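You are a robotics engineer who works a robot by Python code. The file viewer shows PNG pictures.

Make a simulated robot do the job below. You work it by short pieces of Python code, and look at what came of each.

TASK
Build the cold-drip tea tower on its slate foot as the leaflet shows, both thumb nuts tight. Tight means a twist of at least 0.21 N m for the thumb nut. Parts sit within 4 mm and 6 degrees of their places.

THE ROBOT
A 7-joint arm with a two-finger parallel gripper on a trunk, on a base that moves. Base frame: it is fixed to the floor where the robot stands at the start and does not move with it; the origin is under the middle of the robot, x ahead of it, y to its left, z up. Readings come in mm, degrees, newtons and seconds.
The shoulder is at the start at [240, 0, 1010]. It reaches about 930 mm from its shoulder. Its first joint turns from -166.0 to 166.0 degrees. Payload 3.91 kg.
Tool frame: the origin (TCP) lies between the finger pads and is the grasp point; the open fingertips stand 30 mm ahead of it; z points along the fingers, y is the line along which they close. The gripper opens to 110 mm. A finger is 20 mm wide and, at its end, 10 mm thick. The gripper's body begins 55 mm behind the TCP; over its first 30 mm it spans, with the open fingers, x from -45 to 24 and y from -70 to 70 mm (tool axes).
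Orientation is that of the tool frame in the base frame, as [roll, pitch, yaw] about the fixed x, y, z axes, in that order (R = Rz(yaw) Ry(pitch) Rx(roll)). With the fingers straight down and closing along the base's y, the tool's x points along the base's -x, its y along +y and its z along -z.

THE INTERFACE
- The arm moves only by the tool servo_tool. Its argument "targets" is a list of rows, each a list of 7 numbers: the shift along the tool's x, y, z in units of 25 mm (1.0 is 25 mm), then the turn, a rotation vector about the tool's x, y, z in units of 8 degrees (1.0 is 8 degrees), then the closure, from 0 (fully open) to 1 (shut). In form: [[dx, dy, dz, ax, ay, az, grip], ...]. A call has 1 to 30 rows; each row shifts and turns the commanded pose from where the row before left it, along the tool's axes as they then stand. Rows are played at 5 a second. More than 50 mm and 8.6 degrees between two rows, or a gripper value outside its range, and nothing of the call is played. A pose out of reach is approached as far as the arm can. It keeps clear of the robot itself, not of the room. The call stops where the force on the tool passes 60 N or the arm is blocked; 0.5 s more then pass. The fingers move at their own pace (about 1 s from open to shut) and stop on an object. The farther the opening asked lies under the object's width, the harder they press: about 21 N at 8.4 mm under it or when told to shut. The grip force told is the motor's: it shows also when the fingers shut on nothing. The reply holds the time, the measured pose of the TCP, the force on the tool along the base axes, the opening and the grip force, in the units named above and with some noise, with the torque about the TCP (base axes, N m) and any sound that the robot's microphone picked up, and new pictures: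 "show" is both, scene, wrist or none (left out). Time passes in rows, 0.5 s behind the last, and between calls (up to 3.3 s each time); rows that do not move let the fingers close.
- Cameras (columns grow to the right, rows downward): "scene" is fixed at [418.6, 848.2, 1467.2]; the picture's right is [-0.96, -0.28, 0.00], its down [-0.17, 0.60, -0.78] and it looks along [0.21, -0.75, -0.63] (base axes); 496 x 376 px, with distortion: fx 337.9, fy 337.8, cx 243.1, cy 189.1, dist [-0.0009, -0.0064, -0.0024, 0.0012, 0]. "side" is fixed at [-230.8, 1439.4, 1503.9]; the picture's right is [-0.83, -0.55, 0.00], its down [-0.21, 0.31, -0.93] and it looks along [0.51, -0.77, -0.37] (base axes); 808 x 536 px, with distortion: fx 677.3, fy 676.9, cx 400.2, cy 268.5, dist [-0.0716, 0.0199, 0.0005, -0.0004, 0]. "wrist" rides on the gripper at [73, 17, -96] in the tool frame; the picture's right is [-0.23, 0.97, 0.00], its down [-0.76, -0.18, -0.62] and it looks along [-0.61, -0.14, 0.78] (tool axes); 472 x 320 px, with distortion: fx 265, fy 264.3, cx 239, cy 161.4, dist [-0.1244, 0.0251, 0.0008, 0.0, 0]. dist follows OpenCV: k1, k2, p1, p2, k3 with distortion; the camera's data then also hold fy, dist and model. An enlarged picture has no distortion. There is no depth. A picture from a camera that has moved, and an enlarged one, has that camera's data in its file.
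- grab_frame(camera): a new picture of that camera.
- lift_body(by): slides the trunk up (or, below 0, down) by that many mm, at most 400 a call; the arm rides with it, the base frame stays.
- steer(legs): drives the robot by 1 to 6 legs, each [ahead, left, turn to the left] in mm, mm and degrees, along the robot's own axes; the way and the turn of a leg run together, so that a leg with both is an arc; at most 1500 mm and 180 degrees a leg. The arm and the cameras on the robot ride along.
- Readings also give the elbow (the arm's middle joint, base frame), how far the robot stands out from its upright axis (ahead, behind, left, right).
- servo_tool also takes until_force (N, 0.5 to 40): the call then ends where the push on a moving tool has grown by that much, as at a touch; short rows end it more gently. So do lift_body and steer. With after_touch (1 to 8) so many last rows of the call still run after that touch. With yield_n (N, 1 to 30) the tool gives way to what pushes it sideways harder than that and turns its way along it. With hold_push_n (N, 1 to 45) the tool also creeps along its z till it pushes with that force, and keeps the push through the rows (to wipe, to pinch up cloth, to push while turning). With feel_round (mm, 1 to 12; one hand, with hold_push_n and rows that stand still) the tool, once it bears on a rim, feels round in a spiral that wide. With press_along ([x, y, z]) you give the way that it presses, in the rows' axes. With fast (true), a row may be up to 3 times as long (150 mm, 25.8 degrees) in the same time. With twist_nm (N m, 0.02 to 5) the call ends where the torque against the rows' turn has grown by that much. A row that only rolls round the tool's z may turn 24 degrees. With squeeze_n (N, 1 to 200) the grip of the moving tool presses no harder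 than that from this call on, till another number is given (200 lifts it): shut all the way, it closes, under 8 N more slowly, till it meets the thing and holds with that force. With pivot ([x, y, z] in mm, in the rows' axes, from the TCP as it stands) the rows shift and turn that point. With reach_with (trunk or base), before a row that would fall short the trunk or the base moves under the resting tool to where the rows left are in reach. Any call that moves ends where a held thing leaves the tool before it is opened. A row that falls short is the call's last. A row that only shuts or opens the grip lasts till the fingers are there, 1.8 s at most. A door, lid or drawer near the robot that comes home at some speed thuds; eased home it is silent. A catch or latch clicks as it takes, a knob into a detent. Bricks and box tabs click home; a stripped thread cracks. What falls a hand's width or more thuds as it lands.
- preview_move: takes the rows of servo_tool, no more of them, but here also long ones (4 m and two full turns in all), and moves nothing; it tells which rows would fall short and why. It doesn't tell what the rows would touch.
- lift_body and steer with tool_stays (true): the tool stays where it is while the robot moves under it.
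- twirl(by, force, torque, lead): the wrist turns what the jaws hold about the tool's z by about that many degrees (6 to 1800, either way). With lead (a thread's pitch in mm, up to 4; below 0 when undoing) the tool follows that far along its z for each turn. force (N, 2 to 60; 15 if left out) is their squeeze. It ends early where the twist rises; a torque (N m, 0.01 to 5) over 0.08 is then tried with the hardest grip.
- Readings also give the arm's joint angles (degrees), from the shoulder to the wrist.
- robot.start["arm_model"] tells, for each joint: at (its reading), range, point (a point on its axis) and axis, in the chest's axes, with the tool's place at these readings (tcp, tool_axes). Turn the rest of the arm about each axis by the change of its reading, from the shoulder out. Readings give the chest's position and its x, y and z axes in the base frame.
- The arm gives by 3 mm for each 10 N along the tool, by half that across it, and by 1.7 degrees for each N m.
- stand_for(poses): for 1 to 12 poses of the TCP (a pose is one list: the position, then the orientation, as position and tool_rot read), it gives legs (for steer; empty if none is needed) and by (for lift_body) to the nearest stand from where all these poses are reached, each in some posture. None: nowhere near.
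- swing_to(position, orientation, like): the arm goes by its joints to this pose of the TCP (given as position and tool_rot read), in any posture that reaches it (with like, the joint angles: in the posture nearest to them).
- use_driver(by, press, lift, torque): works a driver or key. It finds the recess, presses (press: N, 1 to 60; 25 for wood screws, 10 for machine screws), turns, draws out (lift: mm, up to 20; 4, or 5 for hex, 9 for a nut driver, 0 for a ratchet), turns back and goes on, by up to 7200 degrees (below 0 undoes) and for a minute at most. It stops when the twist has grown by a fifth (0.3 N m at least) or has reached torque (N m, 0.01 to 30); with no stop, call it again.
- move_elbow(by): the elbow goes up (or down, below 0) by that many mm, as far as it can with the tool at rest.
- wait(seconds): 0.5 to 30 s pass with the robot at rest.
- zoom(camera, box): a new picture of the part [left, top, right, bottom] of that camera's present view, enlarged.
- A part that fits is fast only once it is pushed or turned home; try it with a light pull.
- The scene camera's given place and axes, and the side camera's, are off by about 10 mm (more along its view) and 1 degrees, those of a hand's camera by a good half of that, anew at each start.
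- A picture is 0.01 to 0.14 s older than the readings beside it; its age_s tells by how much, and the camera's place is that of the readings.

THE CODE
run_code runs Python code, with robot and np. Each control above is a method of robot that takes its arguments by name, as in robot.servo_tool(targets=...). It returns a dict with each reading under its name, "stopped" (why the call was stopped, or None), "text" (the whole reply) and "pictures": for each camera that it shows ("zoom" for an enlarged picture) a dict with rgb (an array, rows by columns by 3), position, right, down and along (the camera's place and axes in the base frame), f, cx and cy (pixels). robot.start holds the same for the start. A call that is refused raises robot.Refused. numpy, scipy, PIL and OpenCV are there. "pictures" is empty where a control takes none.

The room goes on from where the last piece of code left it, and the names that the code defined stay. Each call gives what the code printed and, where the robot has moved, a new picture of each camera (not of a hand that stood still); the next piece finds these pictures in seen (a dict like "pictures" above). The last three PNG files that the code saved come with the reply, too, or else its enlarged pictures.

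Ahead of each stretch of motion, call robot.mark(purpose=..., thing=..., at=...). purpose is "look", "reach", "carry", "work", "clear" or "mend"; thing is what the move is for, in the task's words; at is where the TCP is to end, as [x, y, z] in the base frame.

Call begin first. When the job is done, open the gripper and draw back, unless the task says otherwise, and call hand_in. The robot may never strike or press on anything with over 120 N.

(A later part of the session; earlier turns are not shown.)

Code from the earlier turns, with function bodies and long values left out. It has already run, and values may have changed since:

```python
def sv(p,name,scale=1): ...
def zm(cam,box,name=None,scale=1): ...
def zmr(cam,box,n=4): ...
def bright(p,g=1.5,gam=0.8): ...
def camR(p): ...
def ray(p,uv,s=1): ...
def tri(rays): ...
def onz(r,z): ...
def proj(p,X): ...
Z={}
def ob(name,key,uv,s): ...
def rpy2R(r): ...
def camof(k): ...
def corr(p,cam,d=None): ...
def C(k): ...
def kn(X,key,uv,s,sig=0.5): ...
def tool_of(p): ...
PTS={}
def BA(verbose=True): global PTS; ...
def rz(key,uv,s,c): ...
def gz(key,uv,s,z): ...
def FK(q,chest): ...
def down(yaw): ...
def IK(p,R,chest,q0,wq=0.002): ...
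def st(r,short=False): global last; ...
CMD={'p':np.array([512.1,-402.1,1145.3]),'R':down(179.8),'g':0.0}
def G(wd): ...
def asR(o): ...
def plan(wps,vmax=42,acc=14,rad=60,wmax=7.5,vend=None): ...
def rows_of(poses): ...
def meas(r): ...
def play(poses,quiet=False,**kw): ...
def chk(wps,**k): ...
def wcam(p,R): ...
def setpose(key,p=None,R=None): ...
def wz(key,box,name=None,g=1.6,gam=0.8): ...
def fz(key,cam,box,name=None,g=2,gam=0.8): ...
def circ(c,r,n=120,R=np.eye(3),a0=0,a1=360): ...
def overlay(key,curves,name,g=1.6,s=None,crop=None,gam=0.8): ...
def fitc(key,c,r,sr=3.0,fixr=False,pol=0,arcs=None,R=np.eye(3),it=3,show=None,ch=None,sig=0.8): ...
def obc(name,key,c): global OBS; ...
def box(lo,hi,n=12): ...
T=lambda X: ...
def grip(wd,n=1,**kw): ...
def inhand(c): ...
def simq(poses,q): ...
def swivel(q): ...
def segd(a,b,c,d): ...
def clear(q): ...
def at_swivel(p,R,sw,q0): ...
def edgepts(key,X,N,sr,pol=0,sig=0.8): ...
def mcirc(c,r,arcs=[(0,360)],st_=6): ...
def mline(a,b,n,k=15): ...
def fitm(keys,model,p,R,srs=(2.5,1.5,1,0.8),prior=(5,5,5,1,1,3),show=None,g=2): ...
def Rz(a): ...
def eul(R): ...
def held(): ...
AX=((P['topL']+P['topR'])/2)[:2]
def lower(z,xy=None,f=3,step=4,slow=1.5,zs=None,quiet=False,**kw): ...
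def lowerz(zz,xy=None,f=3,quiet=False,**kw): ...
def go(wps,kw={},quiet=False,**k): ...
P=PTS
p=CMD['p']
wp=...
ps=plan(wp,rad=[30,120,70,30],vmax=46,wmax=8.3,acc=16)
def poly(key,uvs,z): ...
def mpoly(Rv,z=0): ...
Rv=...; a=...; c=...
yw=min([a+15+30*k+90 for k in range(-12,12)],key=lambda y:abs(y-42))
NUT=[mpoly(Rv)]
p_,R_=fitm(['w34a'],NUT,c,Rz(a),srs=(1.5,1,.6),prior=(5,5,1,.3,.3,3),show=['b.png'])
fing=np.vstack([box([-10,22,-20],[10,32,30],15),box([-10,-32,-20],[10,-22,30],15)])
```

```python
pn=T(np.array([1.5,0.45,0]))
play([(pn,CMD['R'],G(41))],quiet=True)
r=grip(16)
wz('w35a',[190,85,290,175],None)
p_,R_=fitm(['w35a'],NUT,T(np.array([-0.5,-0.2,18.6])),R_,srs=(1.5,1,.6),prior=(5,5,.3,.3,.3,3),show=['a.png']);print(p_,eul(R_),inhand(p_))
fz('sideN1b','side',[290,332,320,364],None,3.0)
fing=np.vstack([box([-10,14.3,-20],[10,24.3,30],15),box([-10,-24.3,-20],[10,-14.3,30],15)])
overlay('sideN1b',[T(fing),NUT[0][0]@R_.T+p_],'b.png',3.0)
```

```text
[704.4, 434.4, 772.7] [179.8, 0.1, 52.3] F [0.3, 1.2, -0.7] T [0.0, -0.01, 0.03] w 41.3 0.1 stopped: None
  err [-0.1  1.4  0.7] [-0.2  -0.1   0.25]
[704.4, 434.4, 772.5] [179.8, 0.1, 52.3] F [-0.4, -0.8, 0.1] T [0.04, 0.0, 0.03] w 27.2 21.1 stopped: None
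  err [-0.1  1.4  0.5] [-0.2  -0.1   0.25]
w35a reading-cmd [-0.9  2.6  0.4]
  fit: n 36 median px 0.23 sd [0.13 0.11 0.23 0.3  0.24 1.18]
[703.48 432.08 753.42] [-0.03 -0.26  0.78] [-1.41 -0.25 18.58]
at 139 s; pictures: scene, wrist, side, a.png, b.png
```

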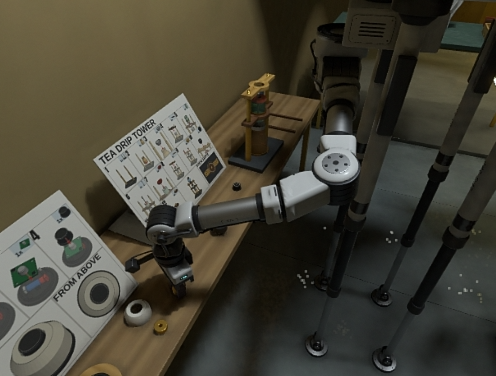

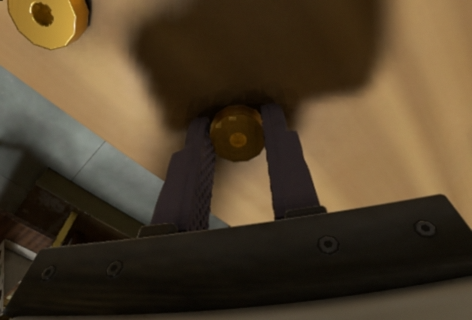

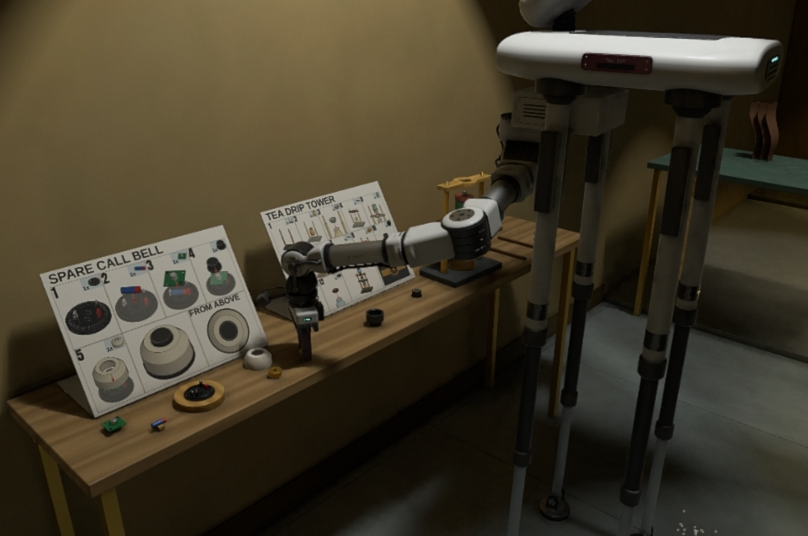

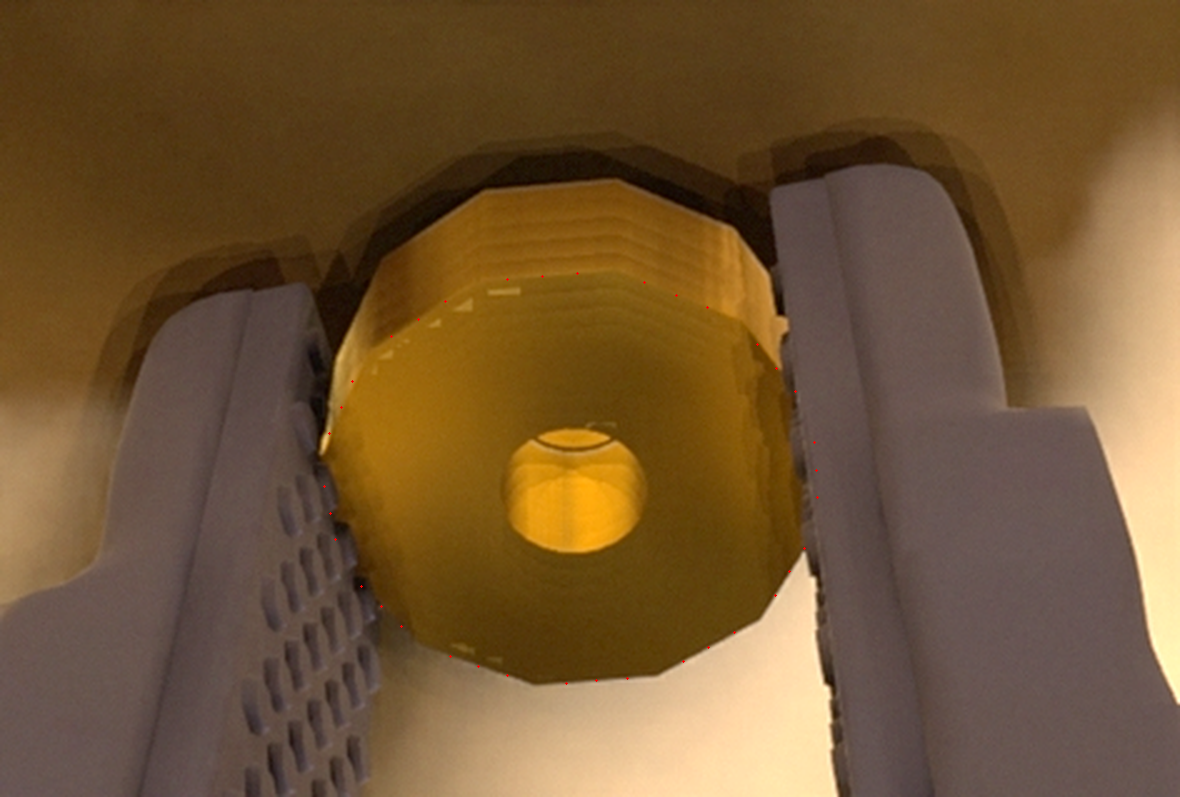

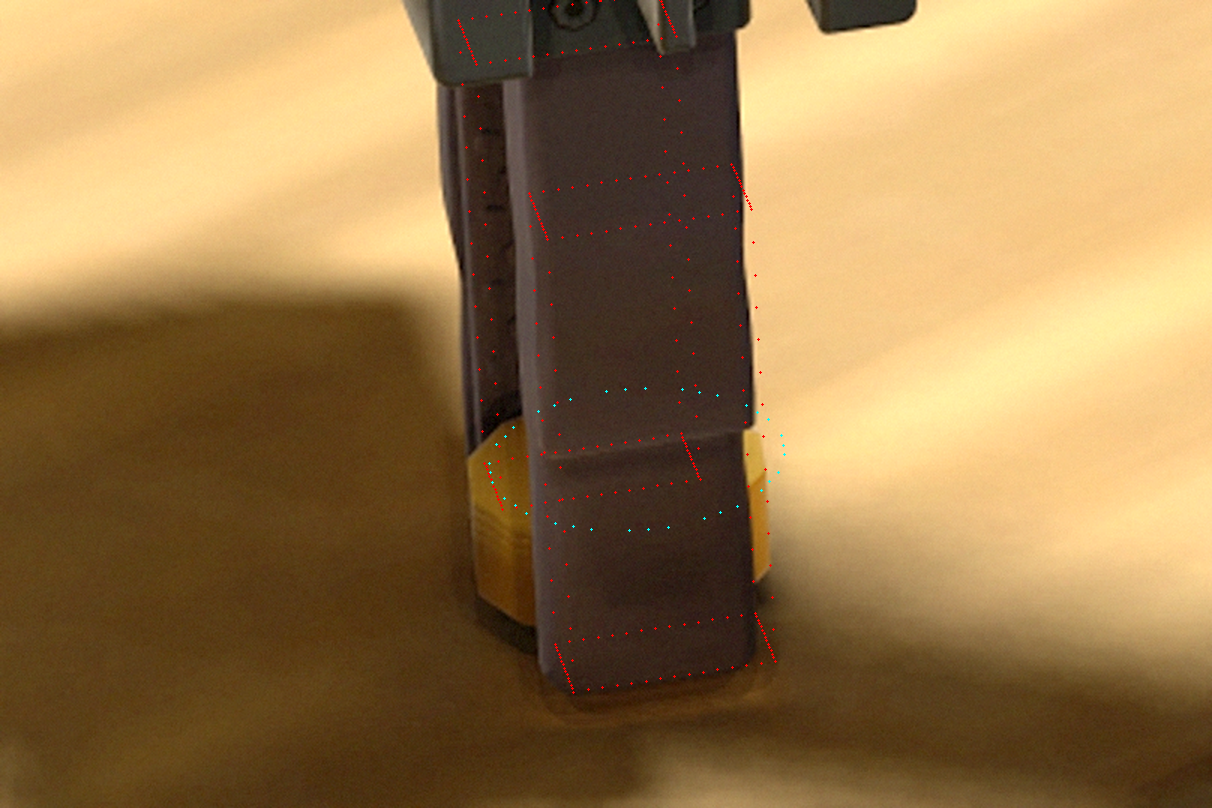

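```python
HOLD=(CMD['R'].T@(p_-CMD['p']),CMD['R'].T@R_)
SL=PTS['topL'][:2].copy(); SR=PTS['topR'][:2].copy()
yw=55; t=SL-(down(yw)@HOLD[0])[:2]; c=CMD['p']
robot.mark(purpose='carry',thing='thumb nut',at=[t[0],t[1],1062])
go([((c[0],c[1],880),None),((705,20,1110),yw),((t[0],t[1],1115),yw),((t[0],t[1],1096),yw)],rad=[70,90,15])
wz('w36a',[160,40,320,190],'a.png',1.6)
fz('sideN2','side',[428,158,468,198],'b.png',2.0)
```

```text
time_s: 143.6
position: [676.1, -134.4, 1097.0]
tool_rot: [-179.8, -0.1, 54.9]
ft_force: [-0.5, -0.3, -0.3]
wrist_torque: [0.02, 0.01, -0.01]
gripper_width: 27.2
grasp_force: 21.5
joint angles: [-61.6, 109.4, 63.6, 139.3, 57.6, 91.4, -137.6]
elbow: [601.3, 218.1, 1274.2]
joints allow a turn about the tool's z of: [320.0, -40.0]
trunk travel left (down, up): [-656.0, 26.0]
robot x, y, heading: [171.2, -59.3, 0.1]
stands out: [584.0, 340.0, 343.0, 340.0]
chest position: [315.1, -60.0, 1141.5]
chest axes: [[1.0, -0.0015, 0.0], [0.0015, 1.0, 0.0], [0.0, 0.0, 1.0]]
  err [ 0.1 -1.1  1. ] [ 0.2   0.11 -0.1 ]
w36a reading-cmd [0.2 1.1 0.6]
at 144 s; pictures: scene, wrist, side, a.png, b.png
```

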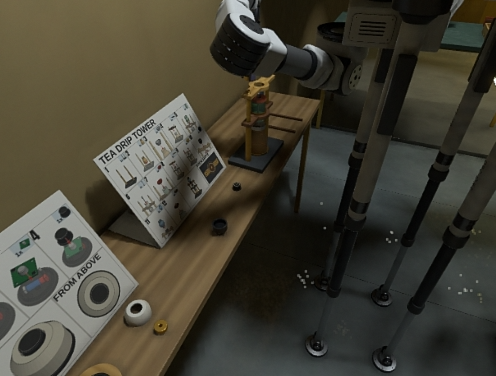

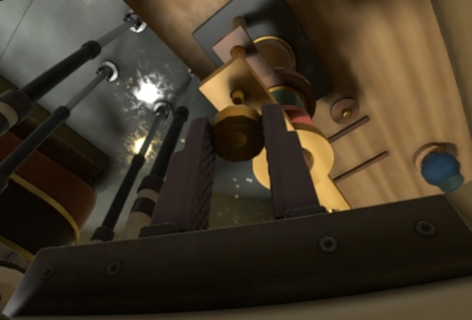

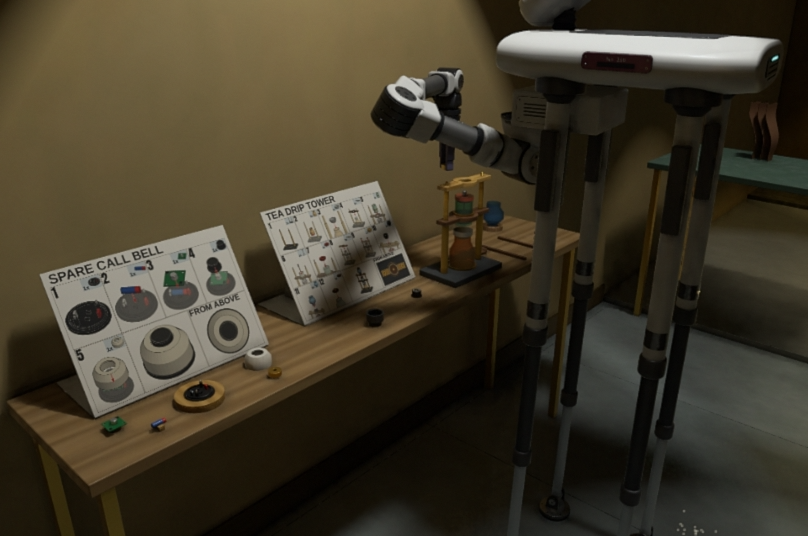

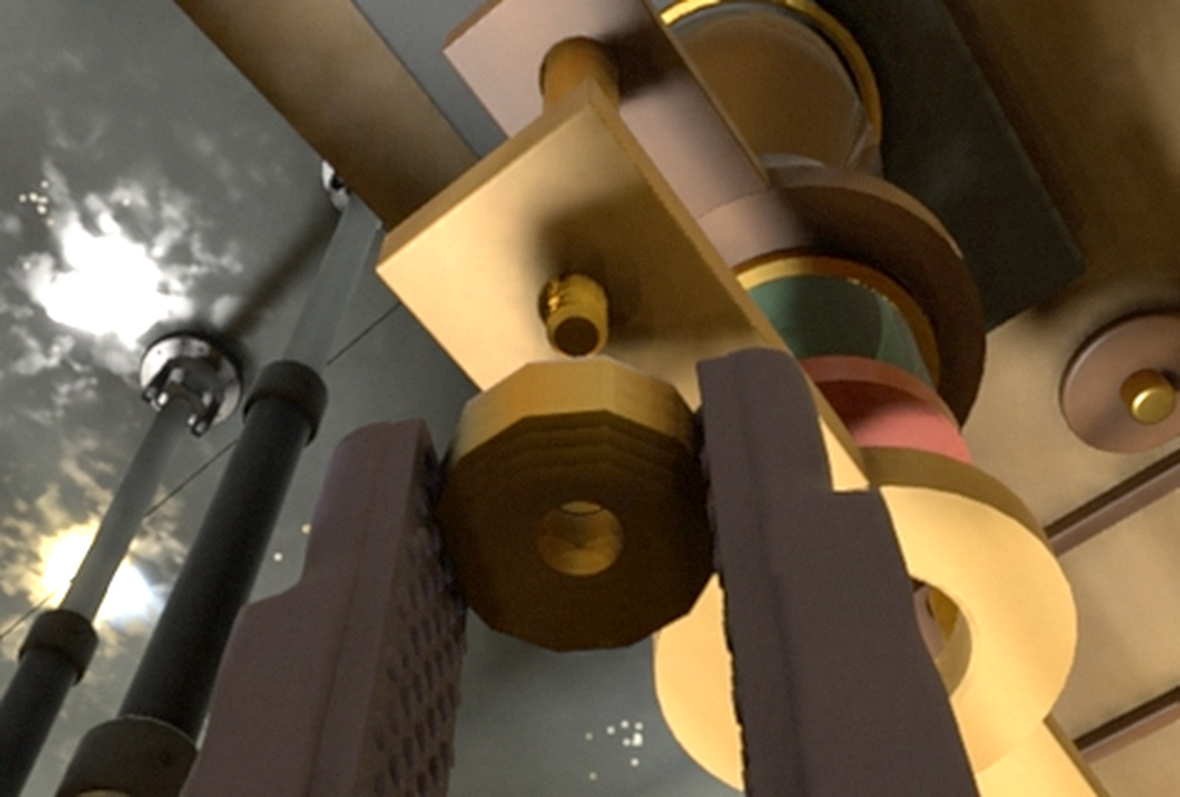

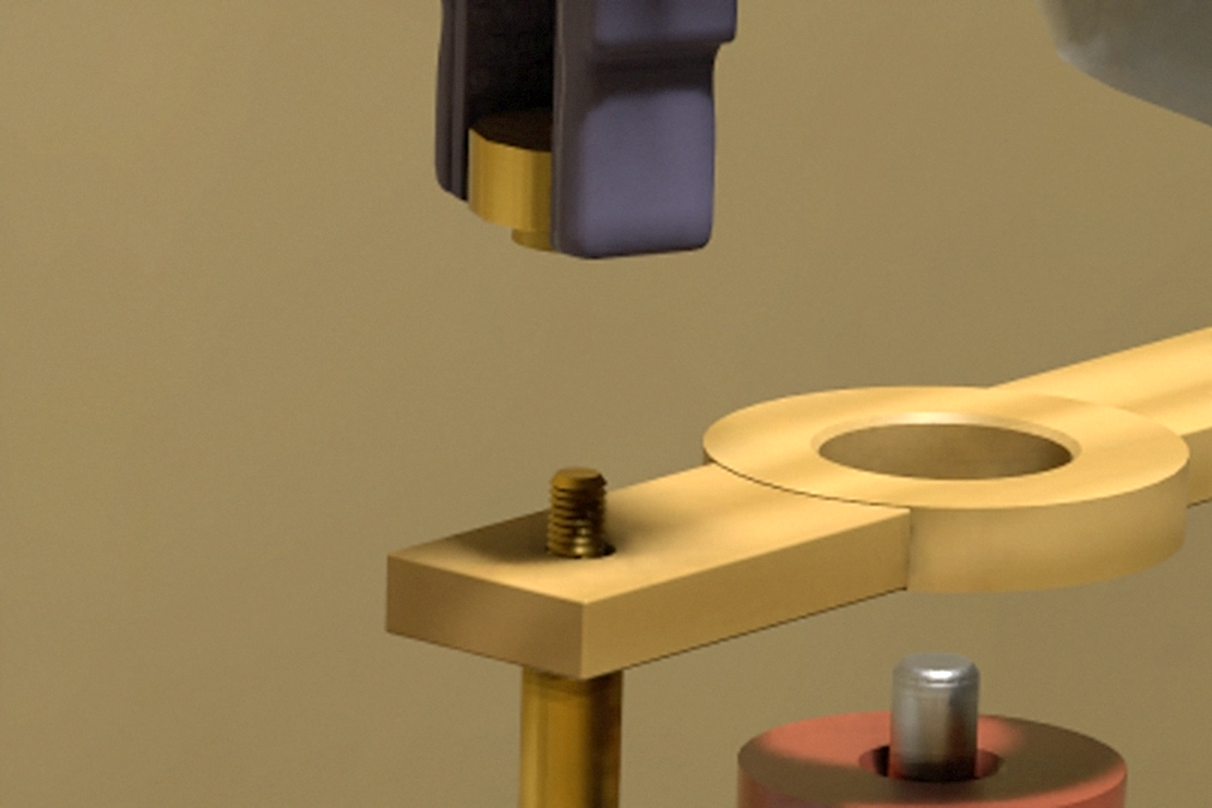

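```python
print('side',[rz('sideN2',uv,1.5,SL) for uv in [(468,130),(467,204),(512,238),(550,490),(606,490),(578,473)]])
print('ring',[rz('sideN2',uv,1.5,AX) for uv in [(703,441),(1189,453),(819,451),(1073,455)]])
p_,R_=fitm(['w36a'],NUT,*held(),srs=(1,.6),prior=(5,5,.2,.3,.3,3));print(p_,eul(R_),inhand(p_))
s0=gz('w36a',(578,335),2.5,1030.1)
print(s0,fitc('w36a',s0,3,0.7))
TYr=[mcirc([0,0,0],34,[(36,144),(216,324)],4)]
print(fitc('w36a',np.r_[AX,1019.9],34,2,arcs=[(-60,50),(170,215)],show='a.png'))
```

```text
side [(-16.3, 1077.3), (-16.2, 1067.1), (-10.0, 1062.5), (-3.9, 1027.7), (3.8, 1027.8), (-0.1, 1030.1)]
ring [(-33.5, 1019.7), (34.4, 1019.9), (-17.3, 1018.6), (18.3, 1019.0)]
  fit: n 37 median px 0.18 sd [0.12 0.1  0.2  0.28 0.25 1.36]
[ 674.94 -134.3  1077.36] [ 0.05 -0.24  3.87] [-1.38 -0.3  18.64]
[ 674.34 -134.6  1030.1 ] (array([ 673.95, -134.54, 1030.1 ]), np.float64(2.85), 0.05, 105)
(array([ 659.12, -211.47, 1019.9 ]), np.float64(34.02), 0.03, 43)
at 144 s; pictures: a.png
```

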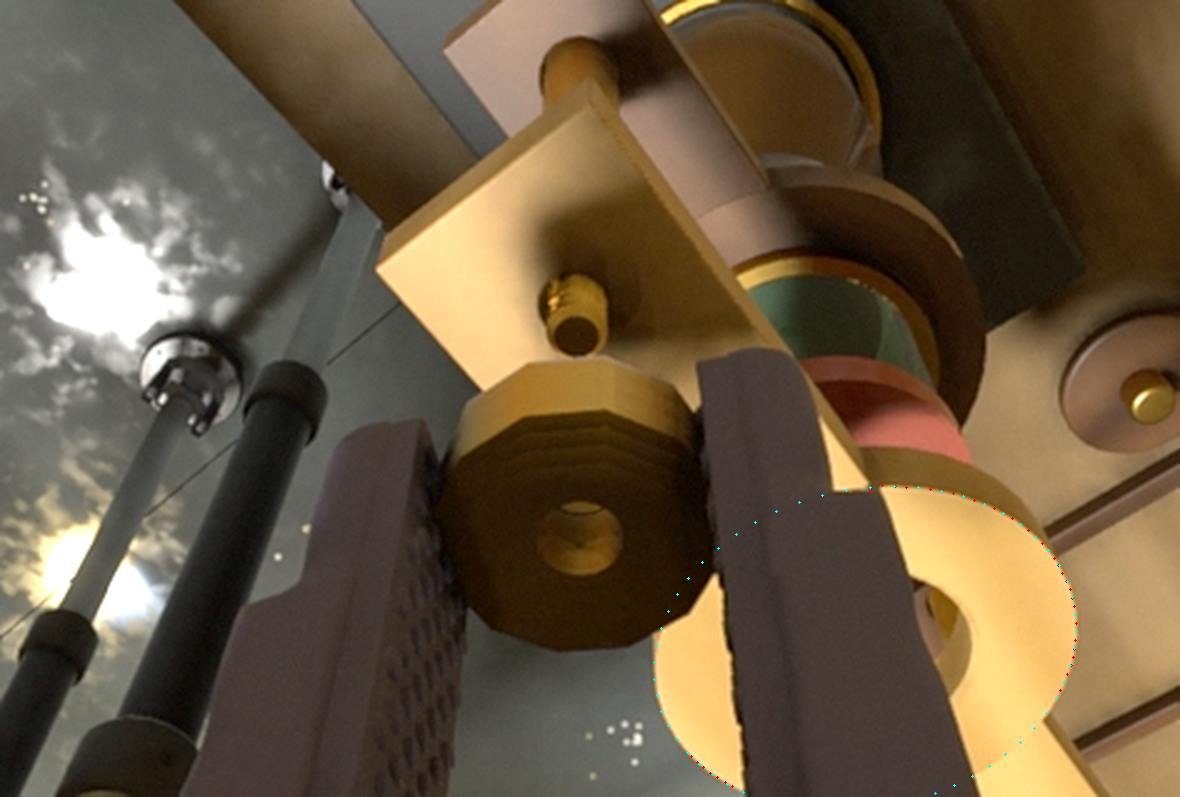

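```python
r=lowerz([1092,1087,1082,1077,1072,1068.5,1066,1065,1064,1063,1062,1061,1060,1059,1058],xy=CMD['p'][:2]+[-1.15,-0.4],f=2.5)
fz('sideN3','side',[432,165,462,197],'b.png',2.0)
wz('w37a',[160,40,320,190],'a.png',1.6)
fz('sceneN3','scene',[235,68,265,98],'c.png',2.0)
```

```text
time_s: 147.2
position: [674.2, -133.8, 1057.8]
tool_rot: [-179.7, -0.1, 54.7]
ft_force: [0.7, -1.1, 0.3]
wrist_torque: [-0.02, -0.01, -0.02]
gripper_width: 27.2
grasp_force: 21.1
joint angles: [-61.4, 108.1, 69.5, 142.5, 63.0, 87.6, -138.7]
elbow: [603.6, 222.6, 1264.5]
joints allow a turn about the tool's z of: [320.0, -40.0]
trunk travel left (down, up): [-656.0, 27.0]
robot x, y, heading: [171.2, -59.3, 0.1]
stands out: [583.0, 340.0, 347.0, 340.0]
chest position: [315.2, -60.1, 1141.5]
chest axes: [[1.0, -0.0015, -0.0001], [0.0015, 1.0, 0.0001], [0.0001, -0.0001, 1.0]]
stopped in row 15: the force on the tool changed by as much as was asked; the commanded pose now lies on the row's line, as far along as the tool got
  err [-0.6 -0.1  0.5]
w37a reading-cmd [-1.   2.1  1.5]
at 147 s; pictures: scene, wrist, side, b.png, a.png, c.png
```

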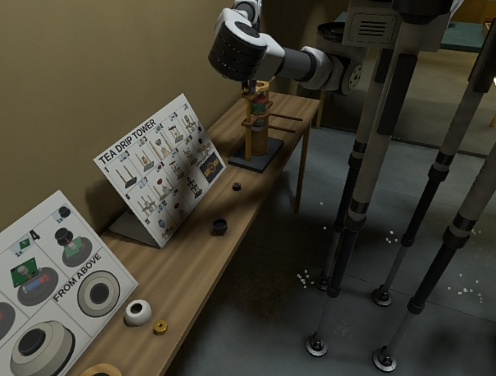

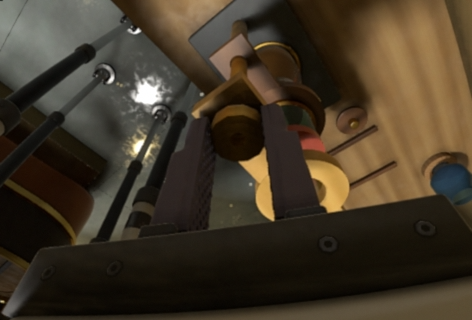

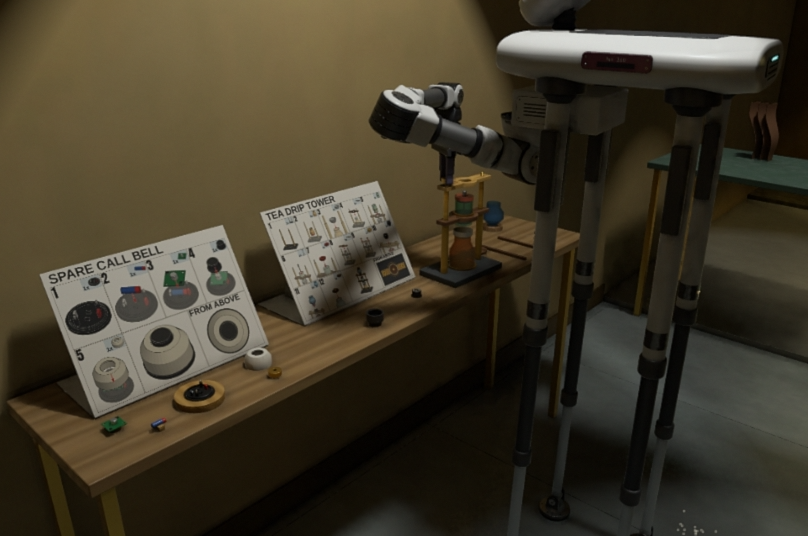

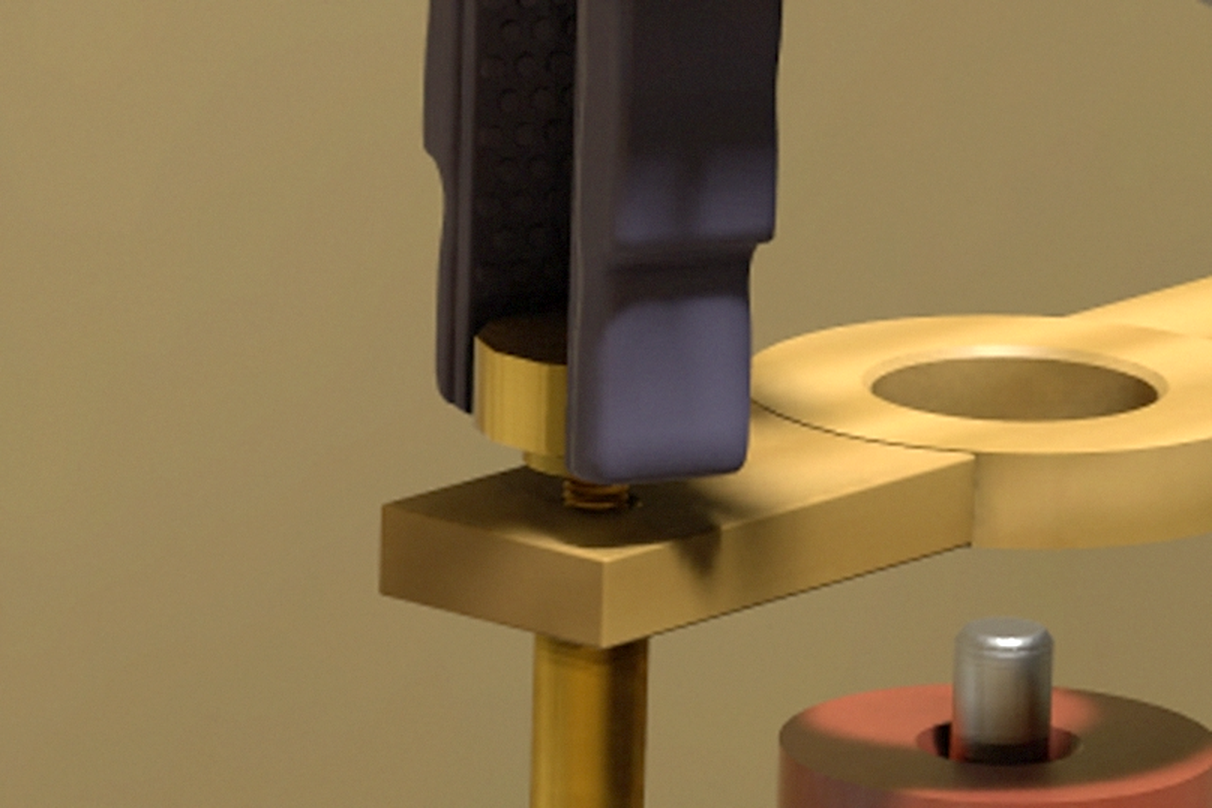

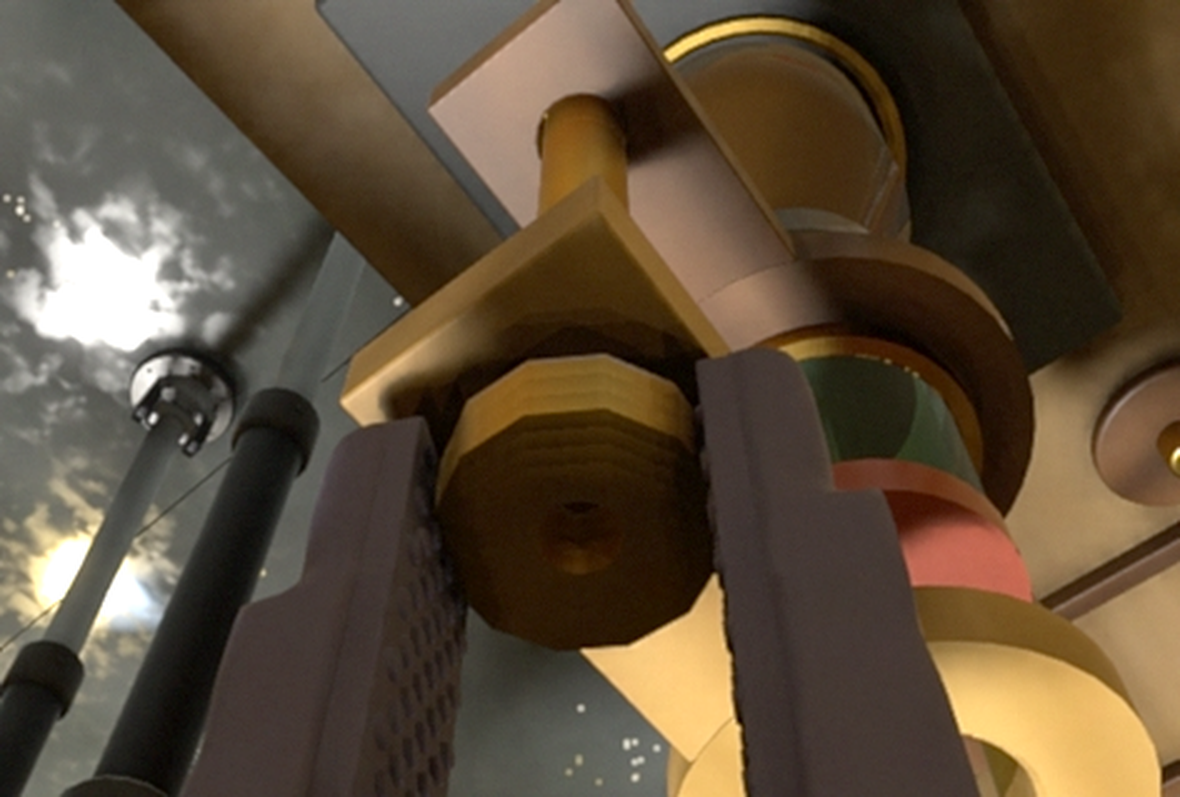

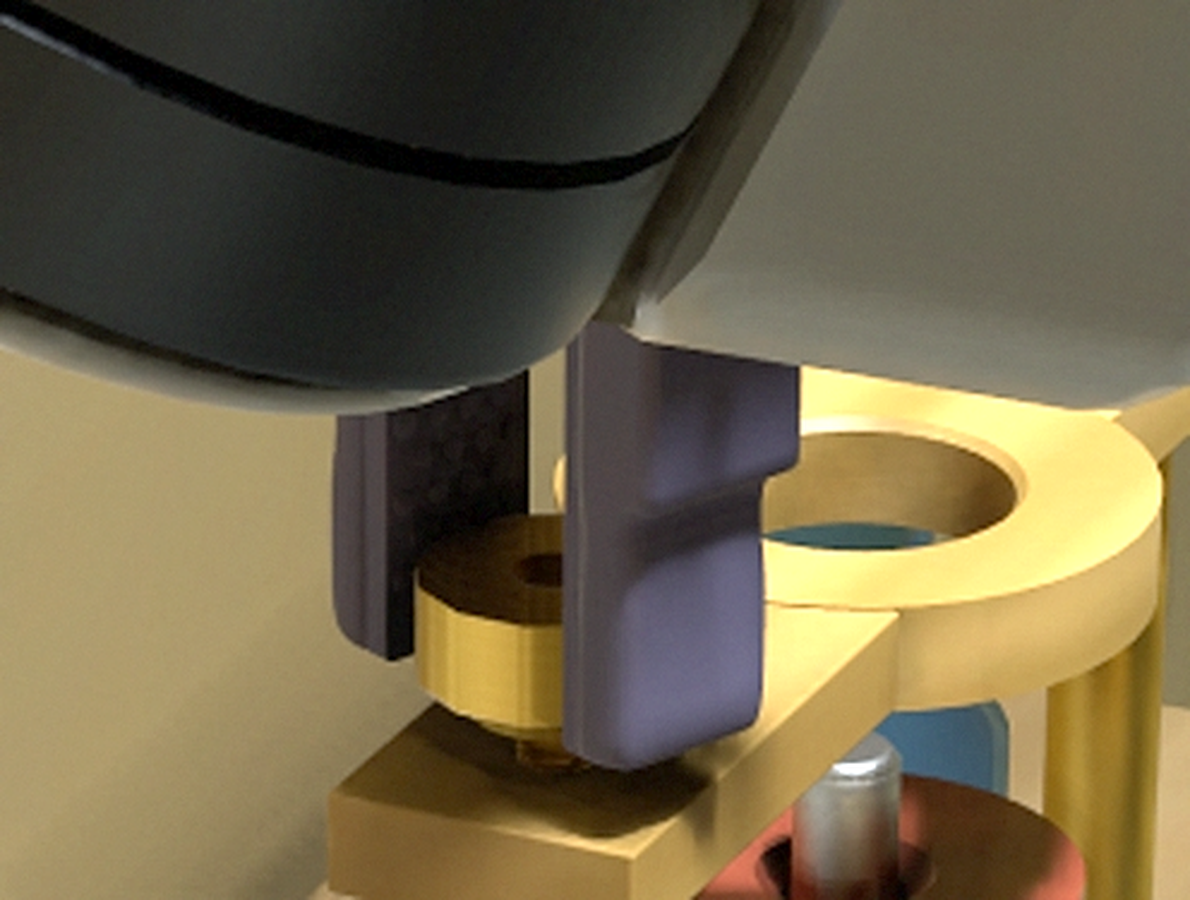

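```python
robot.mark(purpose='work',thing='thumb nut',at=[float(CMD['p'][0]),float(CMD['p'][1]),1052])
def nutz(key,S): 
    pass
def turn(deg,piv,lead=1.25,pre=0.5,step=8.5,**kw):
    n=int(np.ceil(abs(deg)/step)); p0,R0_=CMD['p'].copy(),CMD['R'].copy(); A=p0+R0_@np.r_[piv,0]; poses=[]
    for i in range(1,n+1):
        a=deg*i/n; R=R0_@Rz(a); poses.append((A-R@np.r_[piv,0]-[0,0,lead*a/360+pre*min(1,i/2)],R,CMD['g']))
    return play(poses,**kw)
r=turn(255,[-1.25,0.0],twist_nm=0.15)
fz('sideN4','side',[432,165,462,197],'b.png',2.0)
wz('w38a',[160,40,320,190],'a.png',2.0)
```

```text
time_s: 153.5
position: [672.9, -134.1, 1058.1]
tool_rot: [-180.0, 0.0, 160.0]
ft_force: [-2.0, -0.1, -3.4]
wrist_torque: [-0.03, -0.03, 0.03]
gripper_width: 27.2
grasp_force: 21.4
joint angles: [-57.1, 97.7, 66.2, 142.7, 66.2, 97.8, 111.1]
elbow: [632.7, 223.3, 1200.1]
joints allow a turn about the tool's z of: [60.0, -290.0]
trunk travel left (down, up): [-656.0, 27.0]
robot x, y, heading: [171.2, -59.3, 0.1]
stands out: [556.0, 340.0, 347.0, 340.0]
chest position: [314.1, -61.4, 1138.2]
chest axes: [[1.0, -0.0015, -0.0001], [0.0015, 1.0, 0.0], [0.0001, 0.0, 1.0]]
  err [-0.   0.2  2.2] [-0.  0. -0.]
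w38a reading-cmd [1.  1.8 2.7]
at 154 s; pictures: scene, wrist, side, b.png, a.png
```

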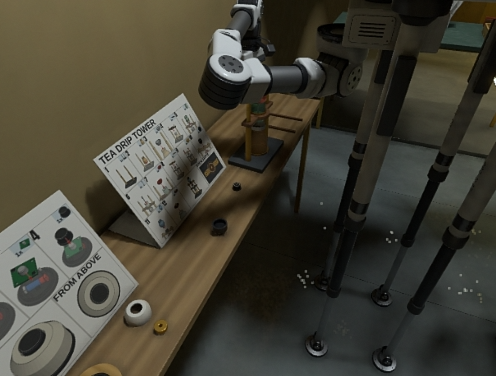

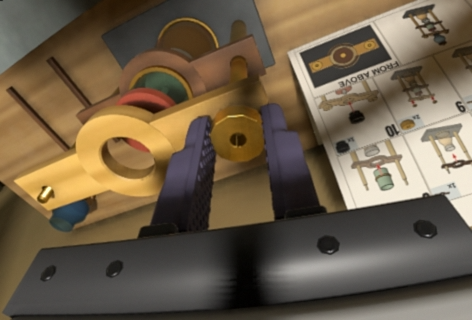

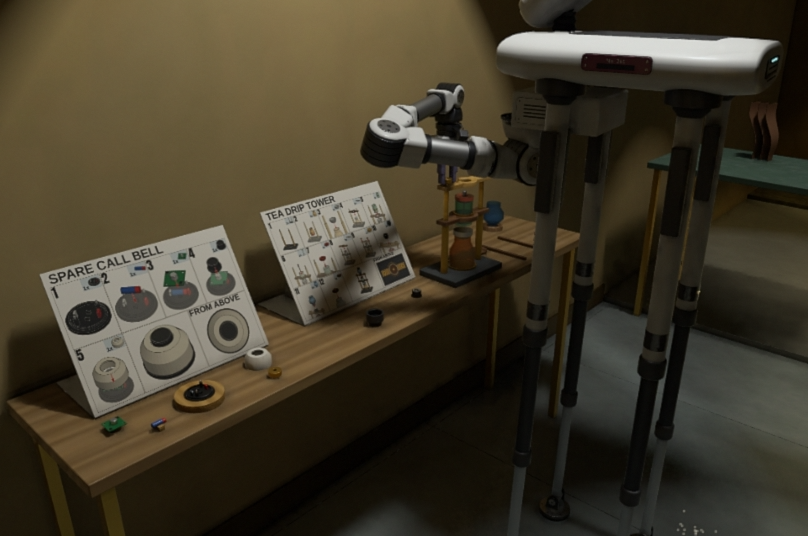

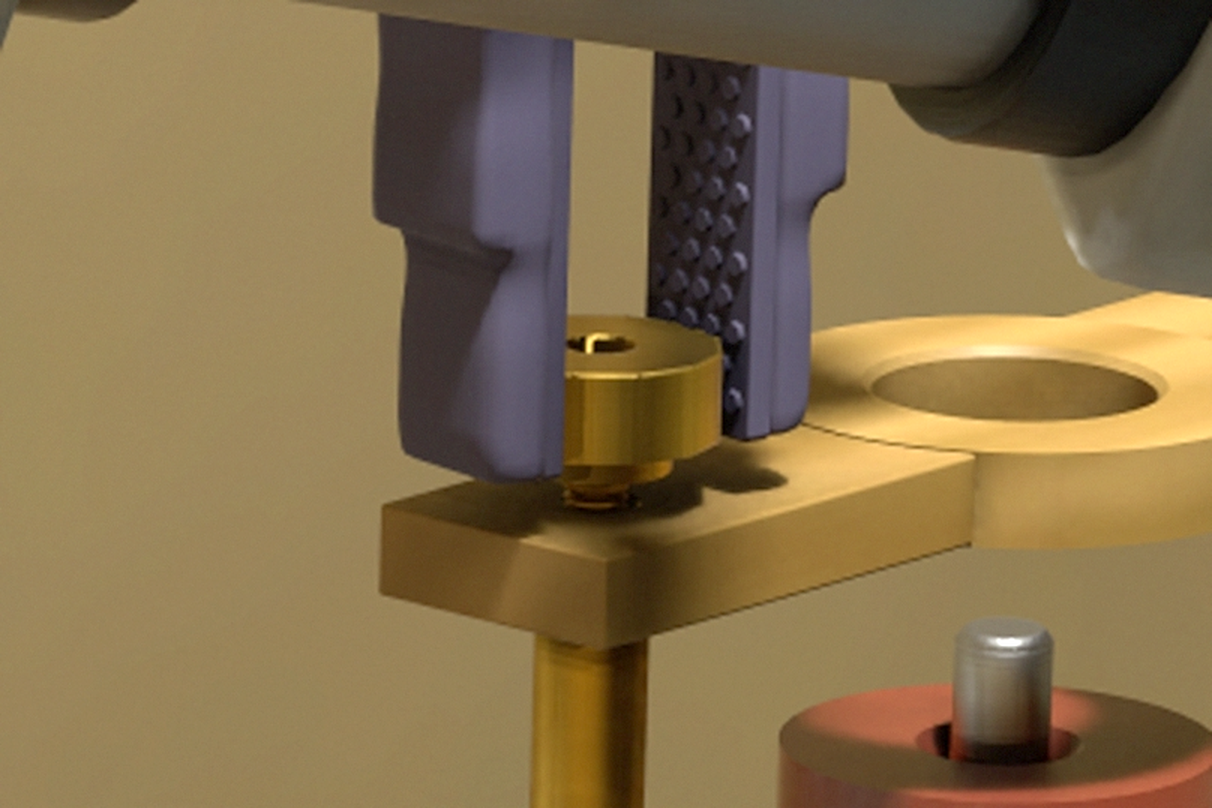

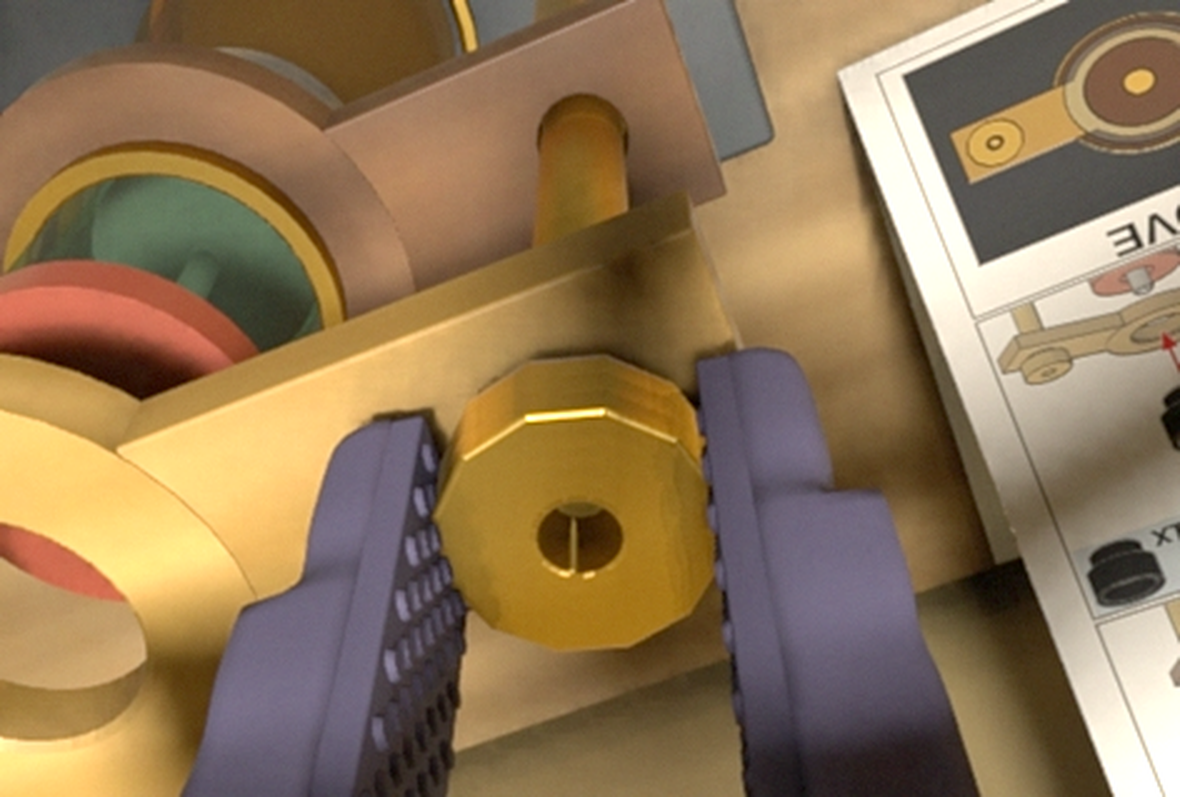

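```python
pn=T(np.array([-1.25,0,0.6]))+[-0.25,0,0]
play([(CMD['p'],CMD['R'],G(36)),(pn,CMD['R'],G(36))],quiet=True)
wz('w39a',[190,85,290,175],None)
p_,R_=fitm(['w39a'],NUT,T(np.array([-0.2,-0.25,18.6])),held()[1],srs=(1.5,1,.6),prior=(5,5,1,.3,.3,5),show=['a.png']);print(p_,eul(R_),inhand(p_))
```

```text
[672.9, -134.1, 1058.1] [-180.0, 0.0, 160.0] F [0.4, -0.3, -0.6] T [0.01, 0.0, 0.02] w 36.1 0.0 stopped: None
  err [-1.   0.7  2.8] [-0.  0. -0.]
w39a reading-cmd [0.  2.2 3.3]
  fit: n 42 median px 0.39 sd [0.16 0.14 0.3  0.42 0.5  1.05]
[ 675.53 -135.6  1036.43] [  1.27  -1.52 108.  ] [-1.86 -0.21 18.88]
at 155 s; pictures: scene, wrist, side, a.png
```

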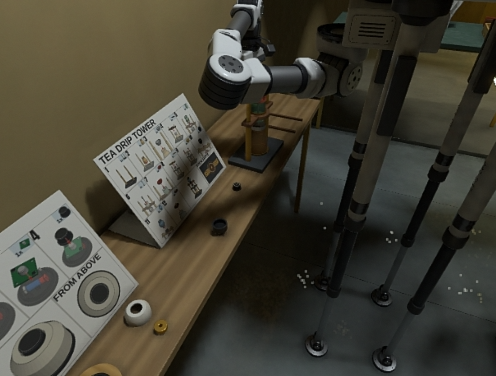

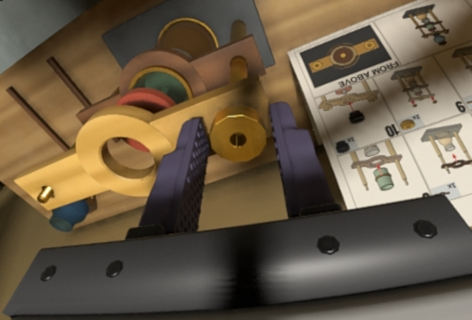

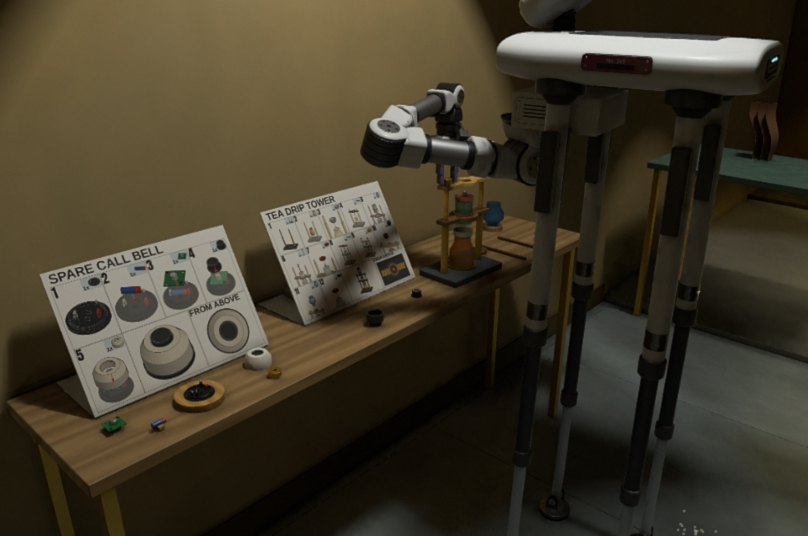

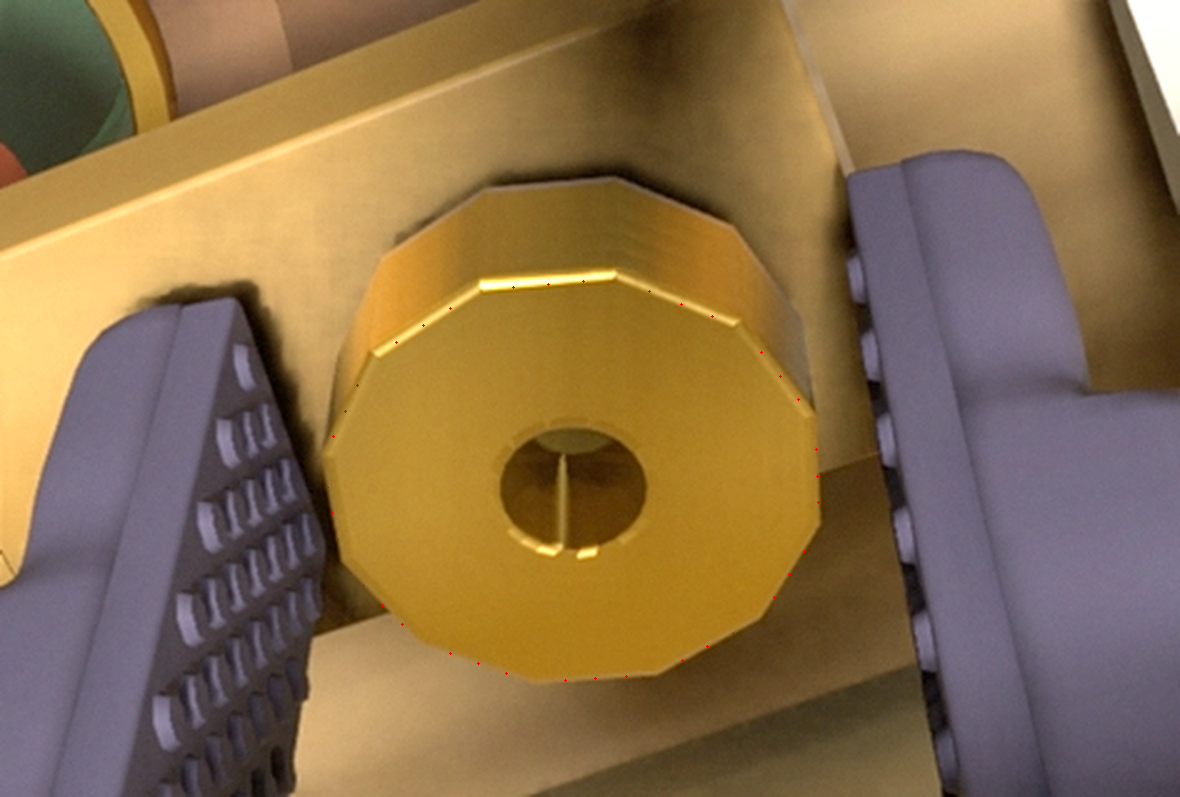

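```python
pn=T(np.array([-0.9,0,0.2]))
play([(pn,CMD['R'],G(36))],quiet=True)
wz('w39b',[190,85,290,175],'a.png')
h=fitc('w39b',T(np.array([-0.6,-0.25,18.6])),4.3,1.5);print(h,inhand(h[0]))
h0=fitc('w35a',Z['w35a']['tp']+Z['w35a']['tR']@np.array([-1.4,-0.25,18.6]),4.3,1.0);print((h0[0]-Z['w35a']['tp'])@Z['w35a']['tR'],h0)
```

```text
[675.3, -135.1, 1058.2] [-180.0, 0.0, 160.0] F [0.9, 0.0, -0.4] T [0.01, 0.02, 0.0] w 36.1 0.1 stopped: None
  err [ 0.6 -0.   3.1] [-0.  0. -0.]
w39b reading-cmd [-0.1  2.   2.8]
(array([ 674.68, -135.01, 1036.51]), np.float64(4.34), 0.01, 118) [ 0.05  0.05 18.6 ]
[-1.45 -0.12 18.6 ] (array([703.55, 431.97, 753.4 ]), np.float64(4.33), 0.07, 96)
at 155 s; pictures: scene, wrist, side, a.png
```

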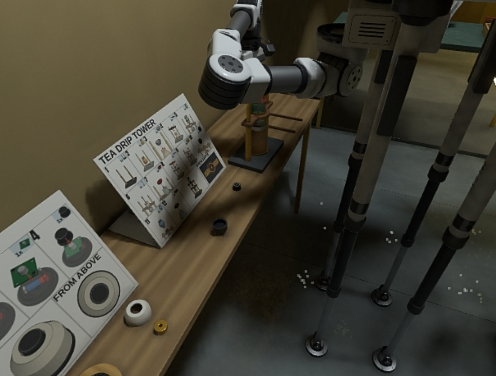

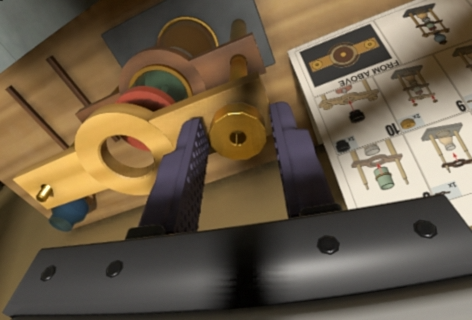

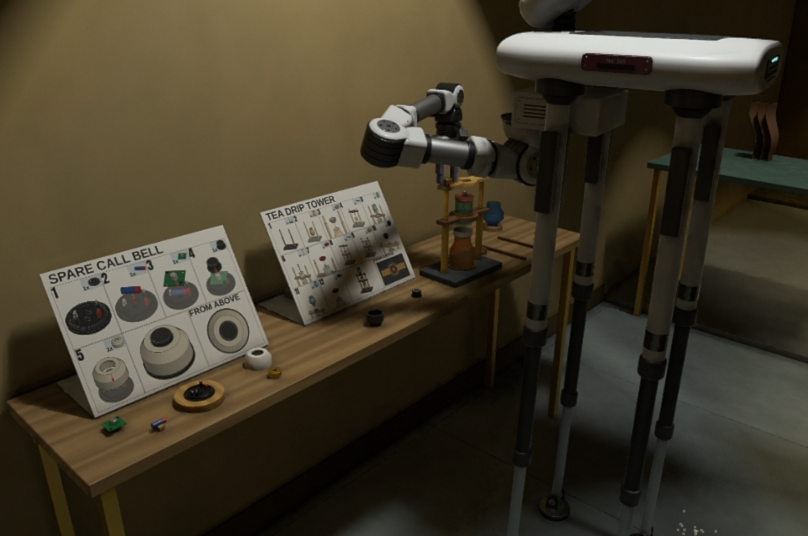

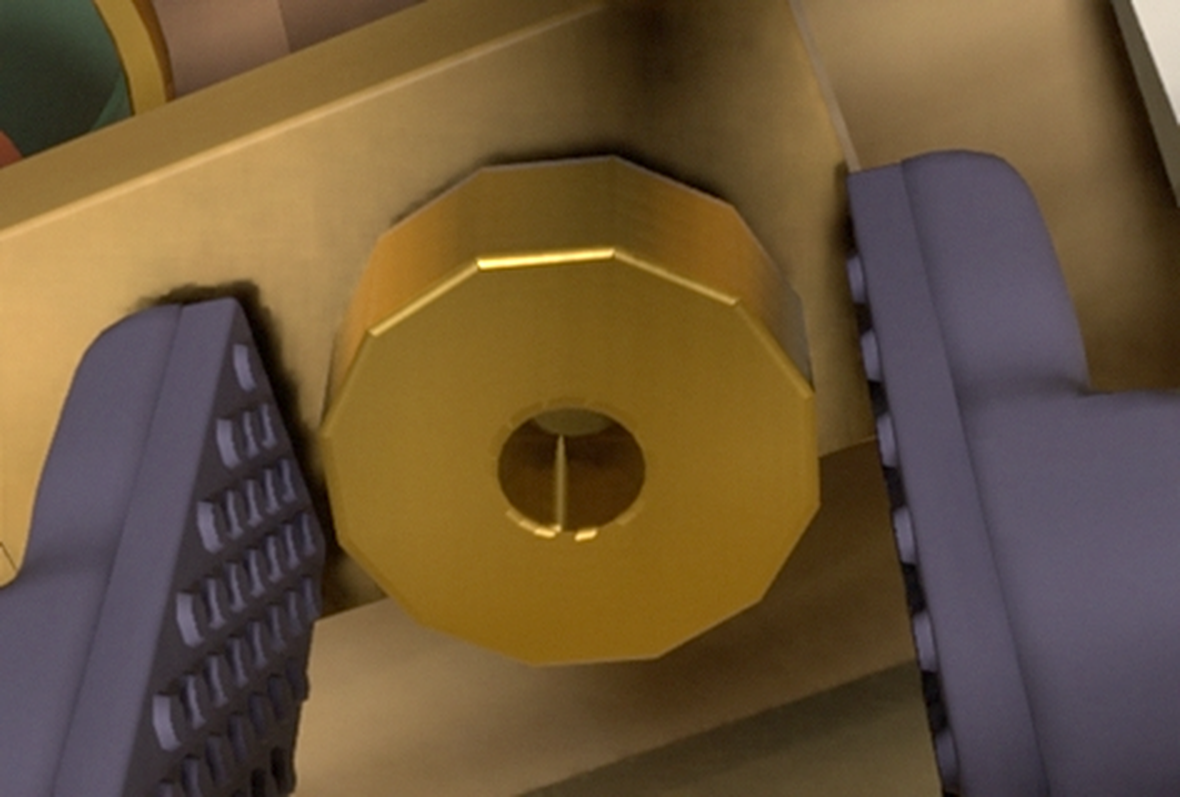

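```python
r=st(robot.twirl(by=1800,force=15,torque=0.3,lead=1.25))
fz('sideN5','side',[432,165,462,197],'b.png',2.0)
fz('sideAll','side',[400,150,540,300],'a.png',2.0)
```

```text
time_s: 217.4
position: [673.5, -134.3, 1054.5]
tool_rot: [179.7, 0.2, 119.5]
ft_force: [0.2, 0.2, 0.4]
mean force: [-0.03, 0.0, -0.07]
wrist_torque: [-0.03, -0.01, 0.0]
gripper_width: 42.5
grasp_force: 0.1
joint angles: [-48.7, 80.6, 60.3, 143.0, 71.6, 115.1, 144.6]
elbow: [672.4, 185.8, 1096.3]
trunk travel left (down, up): [-653.0, 29.0]
robot x, y, heading: [171.2, -59.3, 0.1]
stands out: [577.0, 340.0, 340.0, 340.0]
chest position: [314.0, -61.3, 1138.7]
chest axes: [[1.0, -0.0015, 0.0], [0.0015, 1.0, 0.0], [0.0, 0.0, 1.0]]
fingers rolled: 940.0
strokes: 6
at 217 s; pictures: scene, wrist, side, b.png, a.png
```

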